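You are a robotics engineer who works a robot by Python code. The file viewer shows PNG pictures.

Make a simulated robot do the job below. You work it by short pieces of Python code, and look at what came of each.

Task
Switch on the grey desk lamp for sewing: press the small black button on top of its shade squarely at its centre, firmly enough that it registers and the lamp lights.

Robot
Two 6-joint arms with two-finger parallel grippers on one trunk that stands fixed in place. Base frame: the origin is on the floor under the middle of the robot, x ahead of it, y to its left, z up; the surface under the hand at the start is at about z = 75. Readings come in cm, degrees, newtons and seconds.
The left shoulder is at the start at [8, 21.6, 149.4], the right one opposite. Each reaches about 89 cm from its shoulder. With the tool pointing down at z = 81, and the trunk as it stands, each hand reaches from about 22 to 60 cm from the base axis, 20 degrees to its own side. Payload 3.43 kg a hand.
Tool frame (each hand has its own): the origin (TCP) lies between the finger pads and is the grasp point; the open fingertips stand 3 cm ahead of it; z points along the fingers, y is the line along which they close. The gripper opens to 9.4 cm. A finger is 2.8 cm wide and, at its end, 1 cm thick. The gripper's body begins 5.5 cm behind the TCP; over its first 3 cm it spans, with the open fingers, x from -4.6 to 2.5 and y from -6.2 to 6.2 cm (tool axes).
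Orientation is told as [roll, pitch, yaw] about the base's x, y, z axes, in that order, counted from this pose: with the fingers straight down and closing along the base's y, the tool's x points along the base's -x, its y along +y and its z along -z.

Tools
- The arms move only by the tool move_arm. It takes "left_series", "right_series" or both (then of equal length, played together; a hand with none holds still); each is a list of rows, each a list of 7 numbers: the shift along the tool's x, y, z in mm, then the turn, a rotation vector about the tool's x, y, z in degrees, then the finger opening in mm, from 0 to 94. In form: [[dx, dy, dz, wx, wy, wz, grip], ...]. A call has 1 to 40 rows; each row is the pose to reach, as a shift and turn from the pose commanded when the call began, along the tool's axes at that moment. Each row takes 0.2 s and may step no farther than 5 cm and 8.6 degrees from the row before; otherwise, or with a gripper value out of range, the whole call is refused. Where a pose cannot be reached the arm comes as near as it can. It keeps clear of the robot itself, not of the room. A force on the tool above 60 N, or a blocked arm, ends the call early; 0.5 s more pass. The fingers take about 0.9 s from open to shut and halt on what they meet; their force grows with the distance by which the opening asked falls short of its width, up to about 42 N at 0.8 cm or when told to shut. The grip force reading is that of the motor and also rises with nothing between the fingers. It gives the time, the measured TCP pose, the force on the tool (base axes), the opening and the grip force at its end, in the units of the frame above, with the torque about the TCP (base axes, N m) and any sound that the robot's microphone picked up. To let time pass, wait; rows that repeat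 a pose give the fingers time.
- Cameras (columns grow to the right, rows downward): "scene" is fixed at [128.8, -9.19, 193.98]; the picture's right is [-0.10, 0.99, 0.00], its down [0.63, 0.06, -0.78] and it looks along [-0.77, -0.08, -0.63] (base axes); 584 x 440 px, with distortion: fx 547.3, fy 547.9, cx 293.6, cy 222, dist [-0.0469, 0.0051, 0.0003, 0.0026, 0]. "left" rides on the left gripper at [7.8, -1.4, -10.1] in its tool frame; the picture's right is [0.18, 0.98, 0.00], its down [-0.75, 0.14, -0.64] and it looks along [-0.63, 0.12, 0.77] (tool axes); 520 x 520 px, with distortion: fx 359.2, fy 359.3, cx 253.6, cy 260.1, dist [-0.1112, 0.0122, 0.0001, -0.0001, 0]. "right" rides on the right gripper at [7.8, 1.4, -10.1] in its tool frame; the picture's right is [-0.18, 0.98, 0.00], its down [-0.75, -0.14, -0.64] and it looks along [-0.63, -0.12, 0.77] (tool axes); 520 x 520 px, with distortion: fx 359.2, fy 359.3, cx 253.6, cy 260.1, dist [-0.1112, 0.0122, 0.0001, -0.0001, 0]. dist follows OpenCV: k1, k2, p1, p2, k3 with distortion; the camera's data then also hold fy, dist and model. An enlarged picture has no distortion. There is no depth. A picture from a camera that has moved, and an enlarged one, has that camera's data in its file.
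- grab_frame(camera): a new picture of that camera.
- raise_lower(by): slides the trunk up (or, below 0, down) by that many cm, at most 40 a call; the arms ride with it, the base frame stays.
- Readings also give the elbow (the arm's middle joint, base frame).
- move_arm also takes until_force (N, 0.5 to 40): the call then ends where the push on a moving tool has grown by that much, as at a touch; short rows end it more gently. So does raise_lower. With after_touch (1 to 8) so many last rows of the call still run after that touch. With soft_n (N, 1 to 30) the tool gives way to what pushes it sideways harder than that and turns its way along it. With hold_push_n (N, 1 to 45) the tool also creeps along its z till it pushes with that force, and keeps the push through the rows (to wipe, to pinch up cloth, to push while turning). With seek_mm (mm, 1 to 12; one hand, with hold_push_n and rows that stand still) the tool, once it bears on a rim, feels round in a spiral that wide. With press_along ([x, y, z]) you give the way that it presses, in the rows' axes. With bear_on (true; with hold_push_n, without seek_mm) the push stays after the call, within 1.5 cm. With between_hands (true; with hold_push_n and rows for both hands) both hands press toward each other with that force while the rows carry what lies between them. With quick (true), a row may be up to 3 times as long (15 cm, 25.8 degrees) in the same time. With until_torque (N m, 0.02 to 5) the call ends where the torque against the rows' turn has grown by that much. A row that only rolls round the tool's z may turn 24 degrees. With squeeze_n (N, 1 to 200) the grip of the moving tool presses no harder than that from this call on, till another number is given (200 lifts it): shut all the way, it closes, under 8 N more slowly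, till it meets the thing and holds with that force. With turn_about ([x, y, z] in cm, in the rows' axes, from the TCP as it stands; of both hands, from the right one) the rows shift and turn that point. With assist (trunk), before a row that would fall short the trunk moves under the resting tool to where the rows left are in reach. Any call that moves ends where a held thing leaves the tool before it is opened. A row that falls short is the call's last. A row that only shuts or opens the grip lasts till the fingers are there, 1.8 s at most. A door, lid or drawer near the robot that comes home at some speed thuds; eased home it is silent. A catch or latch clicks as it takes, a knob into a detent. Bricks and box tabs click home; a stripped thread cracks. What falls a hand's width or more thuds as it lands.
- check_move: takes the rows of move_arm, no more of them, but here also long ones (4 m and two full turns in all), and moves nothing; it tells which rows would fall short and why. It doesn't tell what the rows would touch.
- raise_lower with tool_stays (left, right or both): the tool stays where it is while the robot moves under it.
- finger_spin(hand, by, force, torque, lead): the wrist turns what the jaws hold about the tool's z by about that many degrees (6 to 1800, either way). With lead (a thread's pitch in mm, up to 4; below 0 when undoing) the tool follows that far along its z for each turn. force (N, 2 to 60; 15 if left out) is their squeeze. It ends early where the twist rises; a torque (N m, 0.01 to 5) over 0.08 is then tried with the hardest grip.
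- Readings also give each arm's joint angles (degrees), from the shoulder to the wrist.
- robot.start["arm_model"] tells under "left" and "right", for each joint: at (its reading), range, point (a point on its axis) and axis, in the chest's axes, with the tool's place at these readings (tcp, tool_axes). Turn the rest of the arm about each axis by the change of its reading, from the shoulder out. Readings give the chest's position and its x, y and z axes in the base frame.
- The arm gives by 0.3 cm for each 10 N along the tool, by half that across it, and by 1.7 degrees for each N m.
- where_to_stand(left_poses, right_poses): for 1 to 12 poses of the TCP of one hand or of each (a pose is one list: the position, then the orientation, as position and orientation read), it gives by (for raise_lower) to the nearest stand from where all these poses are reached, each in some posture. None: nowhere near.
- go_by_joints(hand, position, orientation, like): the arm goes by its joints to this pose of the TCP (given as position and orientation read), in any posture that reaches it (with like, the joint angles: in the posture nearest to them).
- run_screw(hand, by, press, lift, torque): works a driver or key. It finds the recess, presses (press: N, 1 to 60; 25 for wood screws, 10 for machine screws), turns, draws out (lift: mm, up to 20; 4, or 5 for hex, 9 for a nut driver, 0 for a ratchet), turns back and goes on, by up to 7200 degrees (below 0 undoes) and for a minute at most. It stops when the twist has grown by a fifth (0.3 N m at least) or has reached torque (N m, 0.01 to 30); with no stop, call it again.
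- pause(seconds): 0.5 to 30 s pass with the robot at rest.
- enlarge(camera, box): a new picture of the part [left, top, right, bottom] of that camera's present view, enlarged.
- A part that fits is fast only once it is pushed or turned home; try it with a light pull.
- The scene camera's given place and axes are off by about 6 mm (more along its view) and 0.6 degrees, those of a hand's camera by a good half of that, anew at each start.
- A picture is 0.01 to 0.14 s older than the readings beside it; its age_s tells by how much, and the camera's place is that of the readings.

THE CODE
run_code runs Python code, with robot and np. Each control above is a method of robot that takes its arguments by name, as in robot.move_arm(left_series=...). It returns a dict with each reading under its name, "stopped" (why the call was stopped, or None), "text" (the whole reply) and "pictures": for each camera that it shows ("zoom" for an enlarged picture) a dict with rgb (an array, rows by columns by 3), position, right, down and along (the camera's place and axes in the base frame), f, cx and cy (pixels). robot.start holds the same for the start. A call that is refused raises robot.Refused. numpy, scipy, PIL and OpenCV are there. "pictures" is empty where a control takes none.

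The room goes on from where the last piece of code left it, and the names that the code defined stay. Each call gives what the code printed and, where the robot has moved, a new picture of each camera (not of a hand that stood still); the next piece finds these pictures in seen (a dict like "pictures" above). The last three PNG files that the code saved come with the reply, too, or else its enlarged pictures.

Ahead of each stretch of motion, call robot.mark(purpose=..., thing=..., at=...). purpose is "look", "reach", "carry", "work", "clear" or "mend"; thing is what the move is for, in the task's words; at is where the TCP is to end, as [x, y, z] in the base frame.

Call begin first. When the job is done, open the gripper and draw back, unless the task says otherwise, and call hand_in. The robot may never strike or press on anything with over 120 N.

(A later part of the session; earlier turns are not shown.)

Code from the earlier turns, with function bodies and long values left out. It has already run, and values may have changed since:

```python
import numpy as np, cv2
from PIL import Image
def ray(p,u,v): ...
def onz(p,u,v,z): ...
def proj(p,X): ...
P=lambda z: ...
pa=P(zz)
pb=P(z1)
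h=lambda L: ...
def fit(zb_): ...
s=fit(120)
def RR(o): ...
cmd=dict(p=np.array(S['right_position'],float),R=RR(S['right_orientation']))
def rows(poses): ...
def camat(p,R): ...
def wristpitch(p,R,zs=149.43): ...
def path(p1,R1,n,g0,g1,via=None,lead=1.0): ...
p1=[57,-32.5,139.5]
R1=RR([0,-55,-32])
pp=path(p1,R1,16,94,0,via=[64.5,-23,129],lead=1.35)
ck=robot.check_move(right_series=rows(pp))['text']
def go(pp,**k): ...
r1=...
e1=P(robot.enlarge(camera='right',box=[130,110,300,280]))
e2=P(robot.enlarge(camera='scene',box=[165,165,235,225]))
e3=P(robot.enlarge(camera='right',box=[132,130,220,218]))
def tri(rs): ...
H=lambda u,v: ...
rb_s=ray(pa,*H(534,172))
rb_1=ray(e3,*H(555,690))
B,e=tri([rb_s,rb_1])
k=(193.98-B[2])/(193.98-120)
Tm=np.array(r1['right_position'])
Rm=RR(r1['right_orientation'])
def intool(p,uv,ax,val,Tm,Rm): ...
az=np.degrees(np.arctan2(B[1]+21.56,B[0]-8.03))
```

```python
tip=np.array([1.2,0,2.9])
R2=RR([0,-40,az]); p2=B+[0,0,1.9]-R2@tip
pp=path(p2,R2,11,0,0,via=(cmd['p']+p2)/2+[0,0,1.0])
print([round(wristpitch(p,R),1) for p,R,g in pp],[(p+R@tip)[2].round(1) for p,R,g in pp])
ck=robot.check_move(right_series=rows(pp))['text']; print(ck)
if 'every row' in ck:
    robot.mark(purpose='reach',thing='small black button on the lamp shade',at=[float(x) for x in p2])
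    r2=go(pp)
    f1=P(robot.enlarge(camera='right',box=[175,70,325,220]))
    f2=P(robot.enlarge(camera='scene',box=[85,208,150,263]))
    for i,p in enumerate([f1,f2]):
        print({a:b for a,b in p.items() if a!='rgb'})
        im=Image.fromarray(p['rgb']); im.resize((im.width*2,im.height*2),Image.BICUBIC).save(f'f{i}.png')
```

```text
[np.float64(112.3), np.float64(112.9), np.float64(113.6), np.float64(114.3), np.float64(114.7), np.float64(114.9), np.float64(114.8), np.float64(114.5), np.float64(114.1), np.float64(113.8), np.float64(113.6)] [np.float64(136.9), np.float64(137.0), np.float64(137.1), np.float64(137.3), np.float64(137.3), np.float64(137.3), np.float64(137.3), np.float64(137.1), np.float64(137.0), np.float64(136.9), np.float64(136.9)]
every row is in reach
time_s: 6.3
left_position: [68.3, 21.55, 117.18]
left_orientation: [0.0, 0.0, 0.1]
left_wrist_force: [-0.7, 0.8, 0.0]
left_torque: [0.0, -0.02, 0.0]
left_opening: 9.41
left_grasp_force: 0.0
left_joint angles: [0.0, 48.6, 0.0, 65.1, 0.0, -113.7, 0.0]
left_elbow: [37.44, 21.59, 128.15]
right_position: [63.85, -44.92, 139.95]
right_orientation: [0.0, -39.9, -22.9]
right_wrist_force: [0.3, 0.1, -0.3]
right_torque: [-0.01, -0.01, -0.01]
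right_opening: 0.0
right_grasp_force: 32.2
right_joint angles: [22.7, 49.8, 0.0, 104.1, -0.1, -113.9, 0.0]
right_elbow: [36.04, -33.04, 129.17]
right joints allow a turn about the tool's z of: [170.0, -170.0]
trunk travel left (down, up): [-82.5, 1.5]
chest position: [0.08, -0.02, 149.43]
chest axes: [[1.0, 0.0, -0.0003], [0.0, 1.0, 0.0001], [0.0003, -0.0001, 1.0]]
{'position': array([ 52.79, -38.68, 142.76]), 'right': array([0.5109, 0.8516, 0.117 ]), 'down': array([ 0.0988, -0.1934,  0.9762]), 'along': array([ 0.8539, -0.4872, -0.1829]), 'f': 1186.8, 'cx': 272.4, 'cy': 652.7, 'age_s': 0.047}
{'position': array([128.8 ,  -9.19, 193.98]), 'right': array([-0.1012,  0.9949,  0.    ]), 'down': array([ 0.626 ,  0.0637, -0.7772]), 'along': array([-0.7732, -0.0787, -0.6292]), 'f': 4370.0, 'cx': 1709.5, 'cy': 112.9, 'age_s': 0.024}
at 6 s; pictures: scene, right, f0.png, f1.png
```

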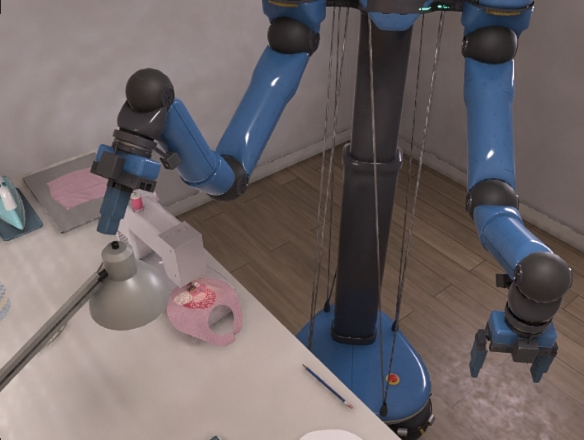

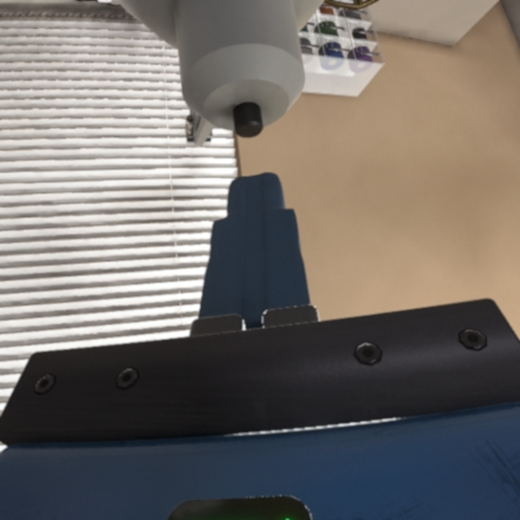

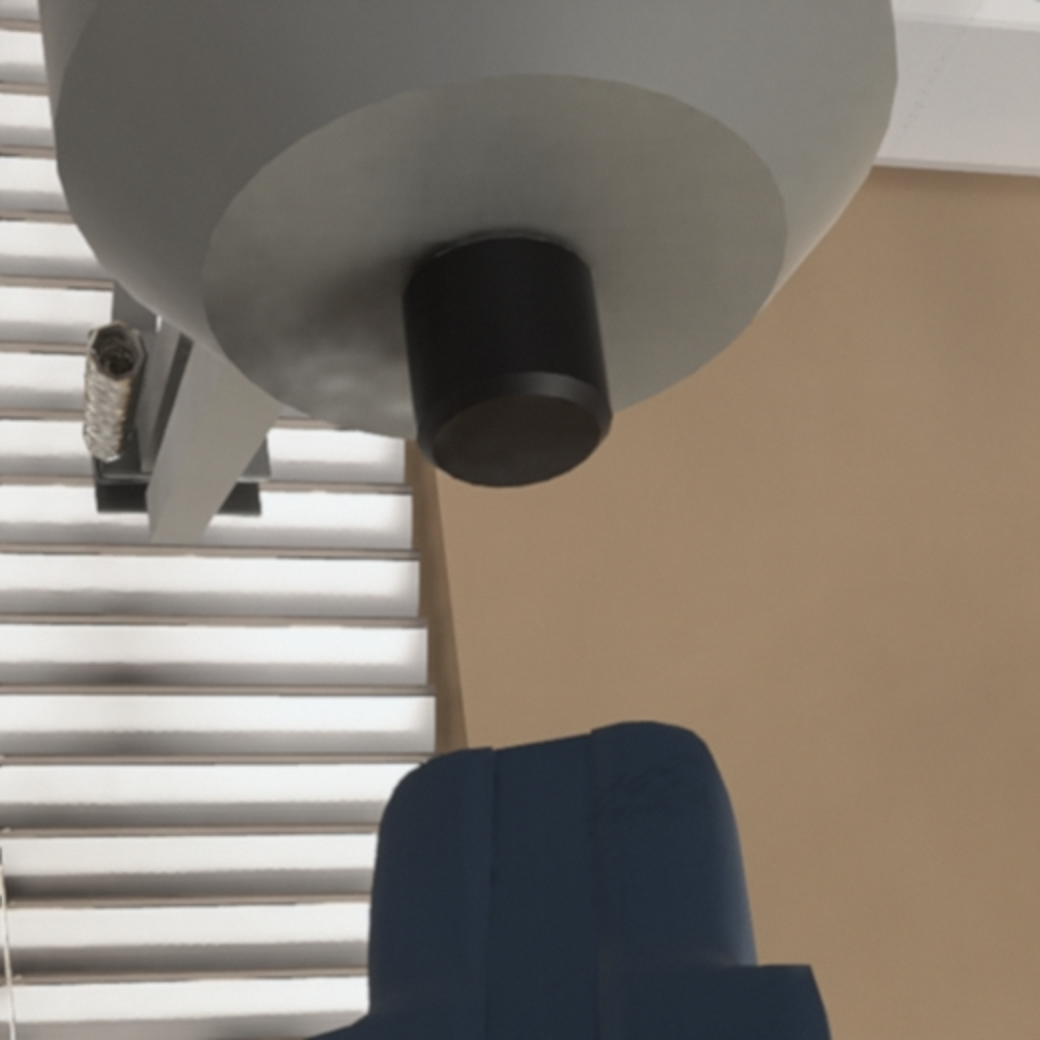

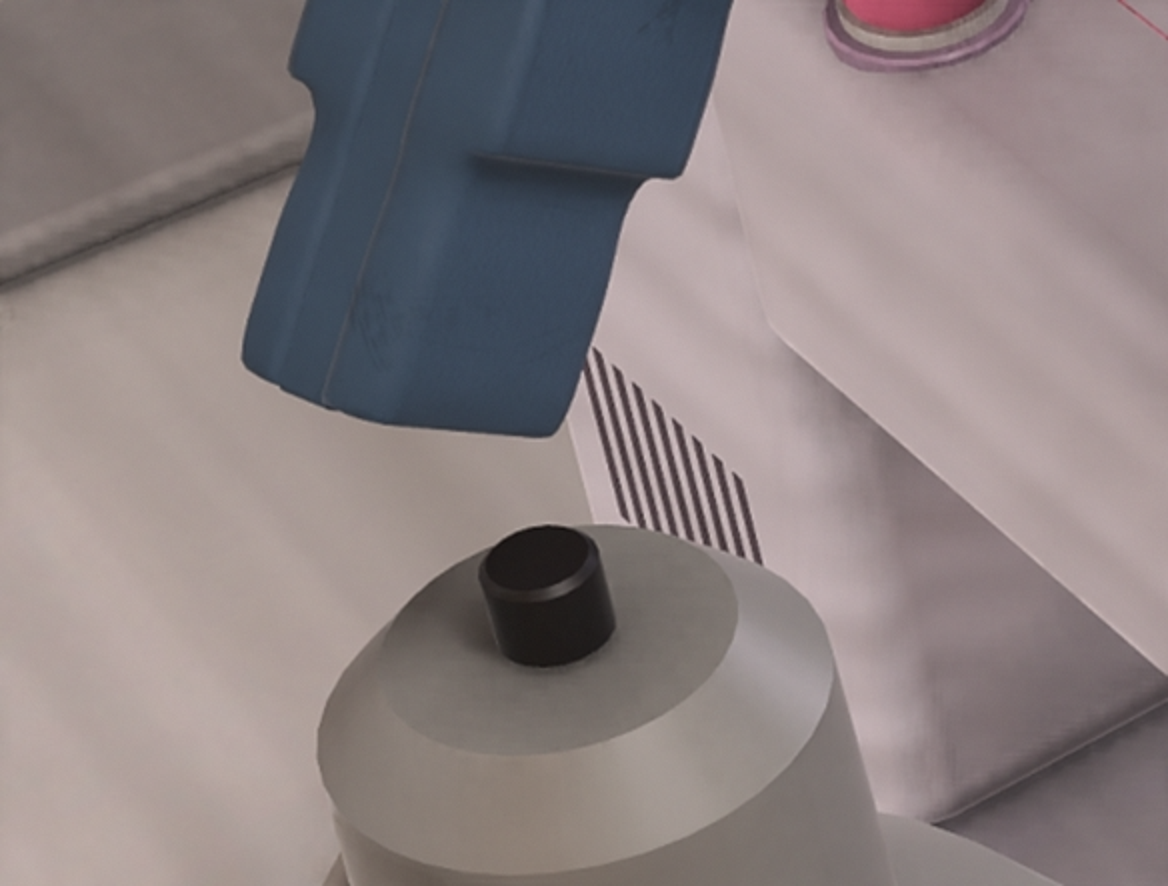

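```python
T2=np.array(r2['right_position']); Rm2=RR(r2['right_orientation'])
rb_2=ray(f1,*H(517,440)); rb_s2=ray(f2,*H(538,558))
print('hand-hand',tri([rb_1,rb_2])); B2,e=tri([rb_s2,rb_2]); print('scene-hand',B2,e)
for uv,y in [((328,405),0.3),((280,386),-0.3),((304,396),0),((553,434),.85),((680,176),1.35),((290,70),-1.35)]: print(uv,intool(f2,uv,1,y,T2,Rm2))
print('prev',intool(e2,(367,660),1,0.3,Tm,Rm))
for q in [(-1.3,0,2.9),(-1.3,.3,2.9),(1.3,.85,2.9),(1.3,0,2.9),(1.4,1.35,0),(-1.4,-1.35,0)]:
    X=T2+Rm2@np.array(q); print(q,(proj(f2,X)*2+.5).round(),(proj(f1,X)*2+.5).round())
# lower +y corner seen by both cameras
Cn,e=tri([ray(f2,*H(553,433)),ray(f1,*H(690,730))]); print('corner',Cn,e,Rm2.T@(Cn-T2))
o,d=ray(f1,*H(543,738)); E,e=tri([(o,d),(Cn,Rm2[:,1])]); print('edge mid',E,e,Rm2.T@(E-T2))
print('offset',B2-E, 'nominal',B2-(T2+Rm2@tip))
```

```text
hand-hand (array([ 64.46119797, -44.83360246, 134.96656835]), [np.float64(0.02), np.float64(0.02)])
scene-hand [ 64.7513223  -45.16724622 134.9200253 ] [np.float64(0.23), np.float64(0.23)]
(328, 405) [-1.73  0.3   2.87]
(280, 386) [-1.76 -0.3   2.87]
(304, 396) [-1.74  0.    2.87]
(553, 434) [0.92 0.85 2.84]
(680, 176) [ 0.98  1.35 -0.05]
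(290, 70) [-1.73 -1.35 -0.06]
prev [-1.61  0.3   2.89]
(-1.3, 0, 2.9) [[334. 401.]] [[ 581. 1110.]]
(-1.3, 0.3, 2.9) [[356. 410.]] [[ 625. 1103.]]
(1.3, 0.85, 2.9) [[576. 441.]] [[646. 741.]]
(1.3, 0, 2.9) [[513. 415.]] [[507. 764.]]
(1.4, 1.35, 0) [[705. 184.]] [[760. 971.]]
(-1.4, -1.35, 0) [[311.  79.]] [[ 365. 1441.]]
corner [ 65.13104809 -44.43963601 136.97349977] [np.float64(0.23), np.float64(0.23)] [1.14735595 0.94099078 2.92053044]
edge mid [ 64.80902453 -45.073658   136.86128018] [np.float64(0.12), np.float64(0.12)] [1.25764393 0.23163191 2.97459365]
offset [-0.05770223 -0.09358822 -1.94125488] nominal [ 0.0357712   0.11837688 -2.03545621]
at 6 s; pictures: none, as the robot has not moved
```

```python
off=np.array([-0.06,-0.08,0]); p0=cmd['p'].copy(); Rp=cmd['R']
ds=[.3,.75,1.2,1.55,1.8]+list(np.arange(1.95,2.96,.1))
pp=[(p0+off*min(1,d/1.2)-[0,0,d],Rp,0) for d in ds]
robot.mark(purpose='work',thing='small black button on the lamp shade',at=[float(x) for x in p0+off-[0,0,2.3]])
r3=go(pp,until_force=8)
g1=P(robot.enlarge(camera='right',box=[175,90,325,240]))
g2=P(robot.enlarge(camera='scene',box=[85,208,150,263]))
for i,p in enumerate([g1,g2]):
    im=Image.fromarray(p['rgb']); im.resize((im.width*2,im.height*2),Image.BICUBIC).save(f'g{i}.png')
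```

```text
time_s: 9.6
left_position: [68.13, 21.61, 117.12]
left_orientation: [0.0, 0.0, 0.1]
left_wrist_force: [0.3, -0.4, 0.2]
left_torque: [-0.03, 0.0, 0.0]
left_opening: 9.41
left_grasp_force: 0.2
left_joint angles: [0.0, 48.6, 0.0, 65.1, 0.0, -113.7, 0.0]
left_elbow: [37.44, 21.59, 128.15]
right_position: [63.73, -44.97, 137.31]
right_orientation: [-0.1, -40.2, -22.7]
right_wrist_force: [-0.4, 0.9, 5.3]
right_torque: [0.05, -0.03, -0.03]
right_opening: 0.0
right_grasp_force: 32.5
right_joint angles: [22.8, 46.1, 0.0, 105.0, 0.0, -110.9, 0.0]
right_elbow: [34.43, -32.62, 126.9]
right joints allow a turn about the tool's z of: [170.0, -170.0]
trunk travel left (down, up): [-82.5, 1.5]
chest position: [-0.07, 0.08, 149.37]
chest axes: [[1.0, 0.0, 0.0007], [0.0, 1.0, -0.0006], [-0.0007, 0.0006, 1.0]]
heard: click
at 10 s; pictures: scene, right, g0.png, g1.png
```

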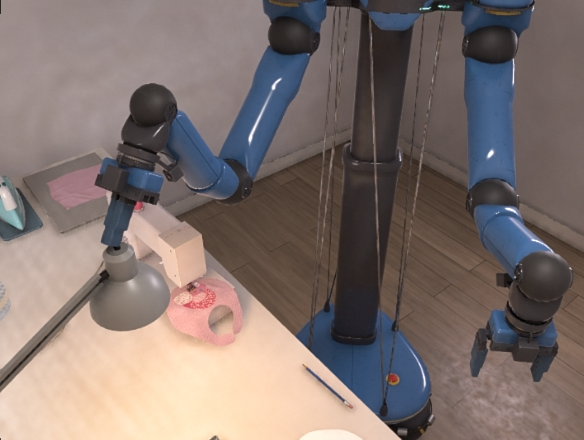

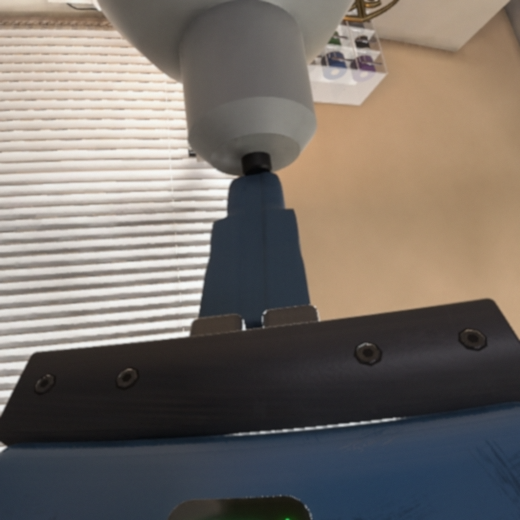

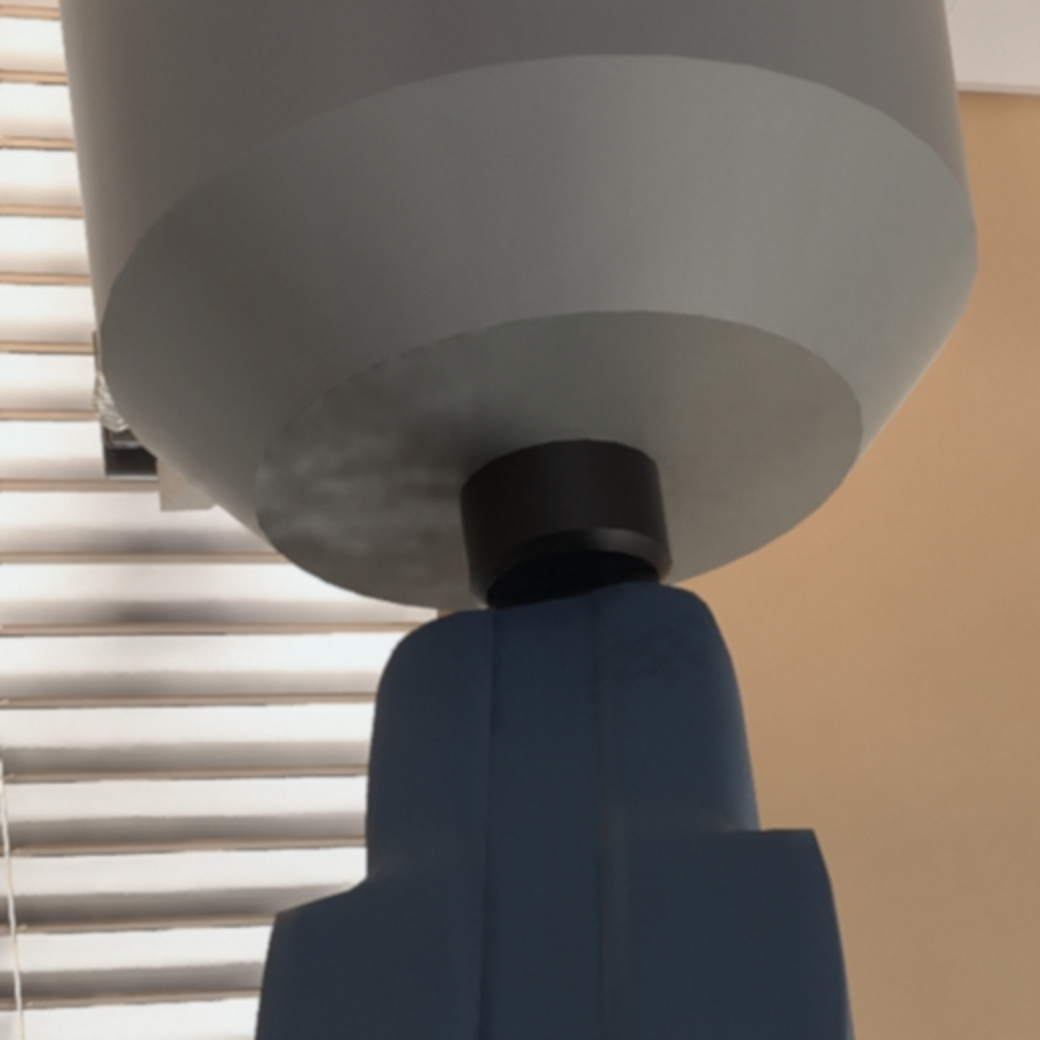

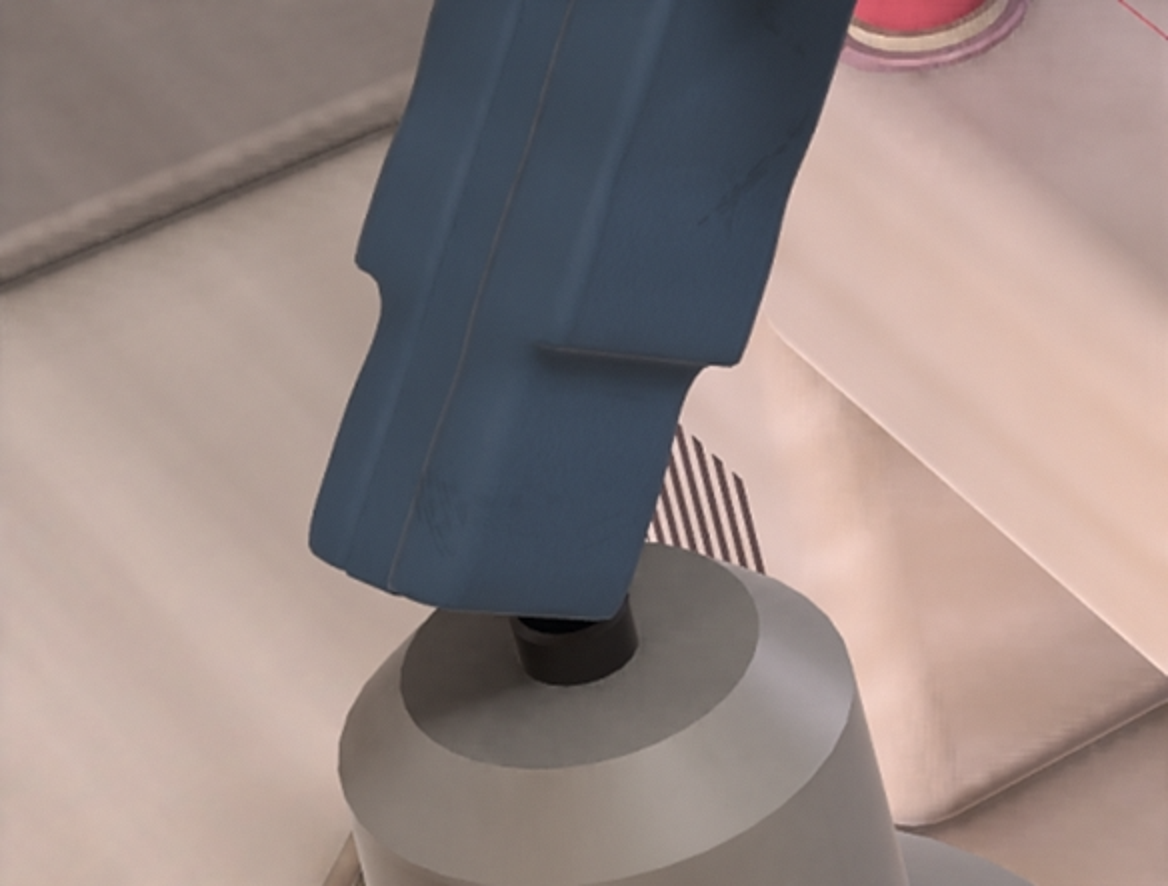

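```python
print(r3['stopped'])
keep=dict(cmd); q0=cmd['p'].copy()
up=[(q0+[0,0,d],Rp,0) for d in (.3,.9,1.7,2.4)]
cmd['p']=up[-1][0]
p4=[56,-34,141]; R4=RR([0,-57,-20])
back=path(p4,R4,11,0,94,via=(cmd['p']+p4)/2+[0,0,1.5],lead=1.2)[1:]
cmd.update(keep); pp=up+back
print([round(float(wristpitch(p,R)),1) for p,R,g in pp],[round(float((p+R@tip)[2]),1) for p,R,g in pp])
ck=robot.check_move(right_series=rows(pp))['text']; print(ck)
if 'every row' in ck:
    robot.mark(purpose='clear',thing='small black button on the lamp shade',at=p4)
    r4=go(pp)
    k1=P(robot.enlarge(camera='scene',box=[70,215,190,335])); Image.fromarray(np.hstack([pb['rgb'],k1['rgb']])).save('k.png')
```

```text
None
[110.9, 111.5, 112.4, 113.1, 113.5, 113.7, 114.0, 114.0, 114.0, 113.7, 113.4, 113.2, 113.2, 113.2] [134.2, 134.8, 135.6, 136.3, 136.7, 137.1, 137.6, 137.9, 138.2, 138.4, 138.5, 138.5, 138.4, 138.4]
every row is in reach
time_s: 12.9
left_position: [68.2, 21.5, 117.08]
left_orientation: [0.0, 0.0, 0.1]
left_wrist_force: [-0.4, -0.4, 0.3]
left_torque: [0.03, -0.01, 0.02]
left_opening: 9.41
left_grasp_force: 0.1
left_joint angles: [0.0, 48.6, 0.0, 65.1, 0.0, -113.7, 0.0]
left_elbow: [37.44, 21.59, 128.15]
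right_position: [55.99, -33.91, 141.07]
right_orientation: [-0.1, -56.8, -19.6]
right_wrist_force: [0.1, 0.3, -0.2]
right_torque: [-0.02, -0.04, 0.0]
right_opening: 9.33
right_grasp_force: 0.1
right_joint angles: [11.6, 34.5, 0.0, 136.0, -7.6, -113.7, 1.3]
right_elbow: [31.16, -26.37, 121.31]
right joints allow a turn about the tool's z of: [170.0, -170.0]
trunk travel left (down, up): [-82.5, 1.5]
chest position: [0.05, 0.01, 149.42]
chest axes: [[1.0, 0.0, -0.0004], [0.0, 1.0, 0.0001], [0.0004, -0.0001, 1.0]]
at 13 s; pictures: scene, right, k.png
```

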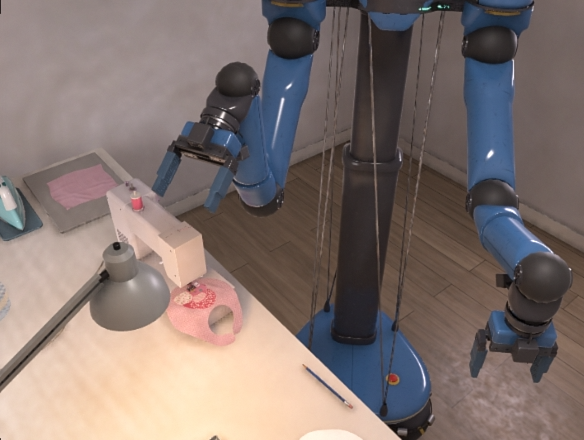

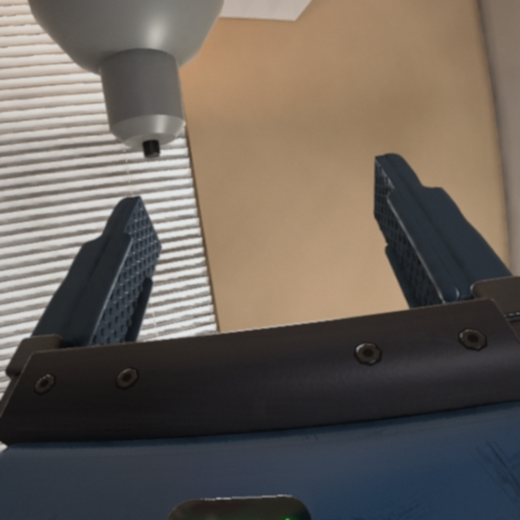

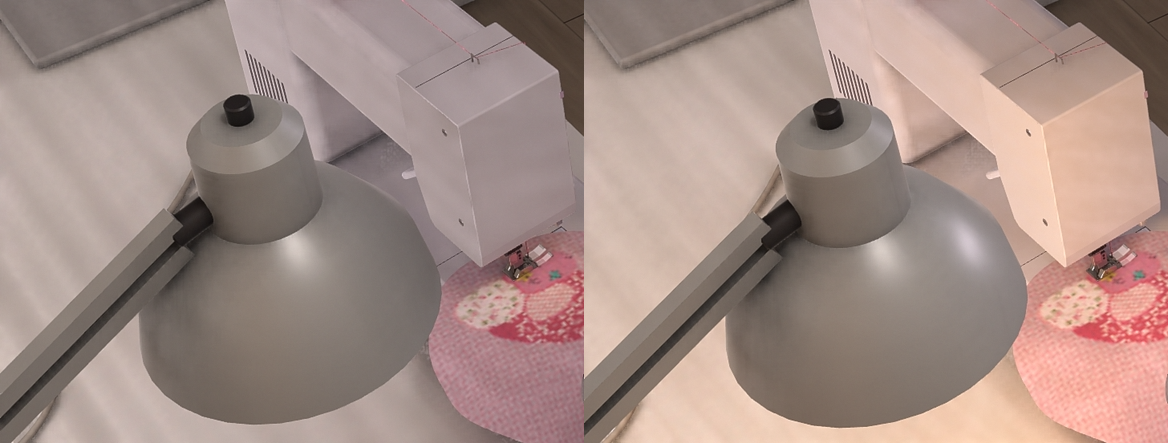

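Request:
hand_in()

```text
Handed in.
```

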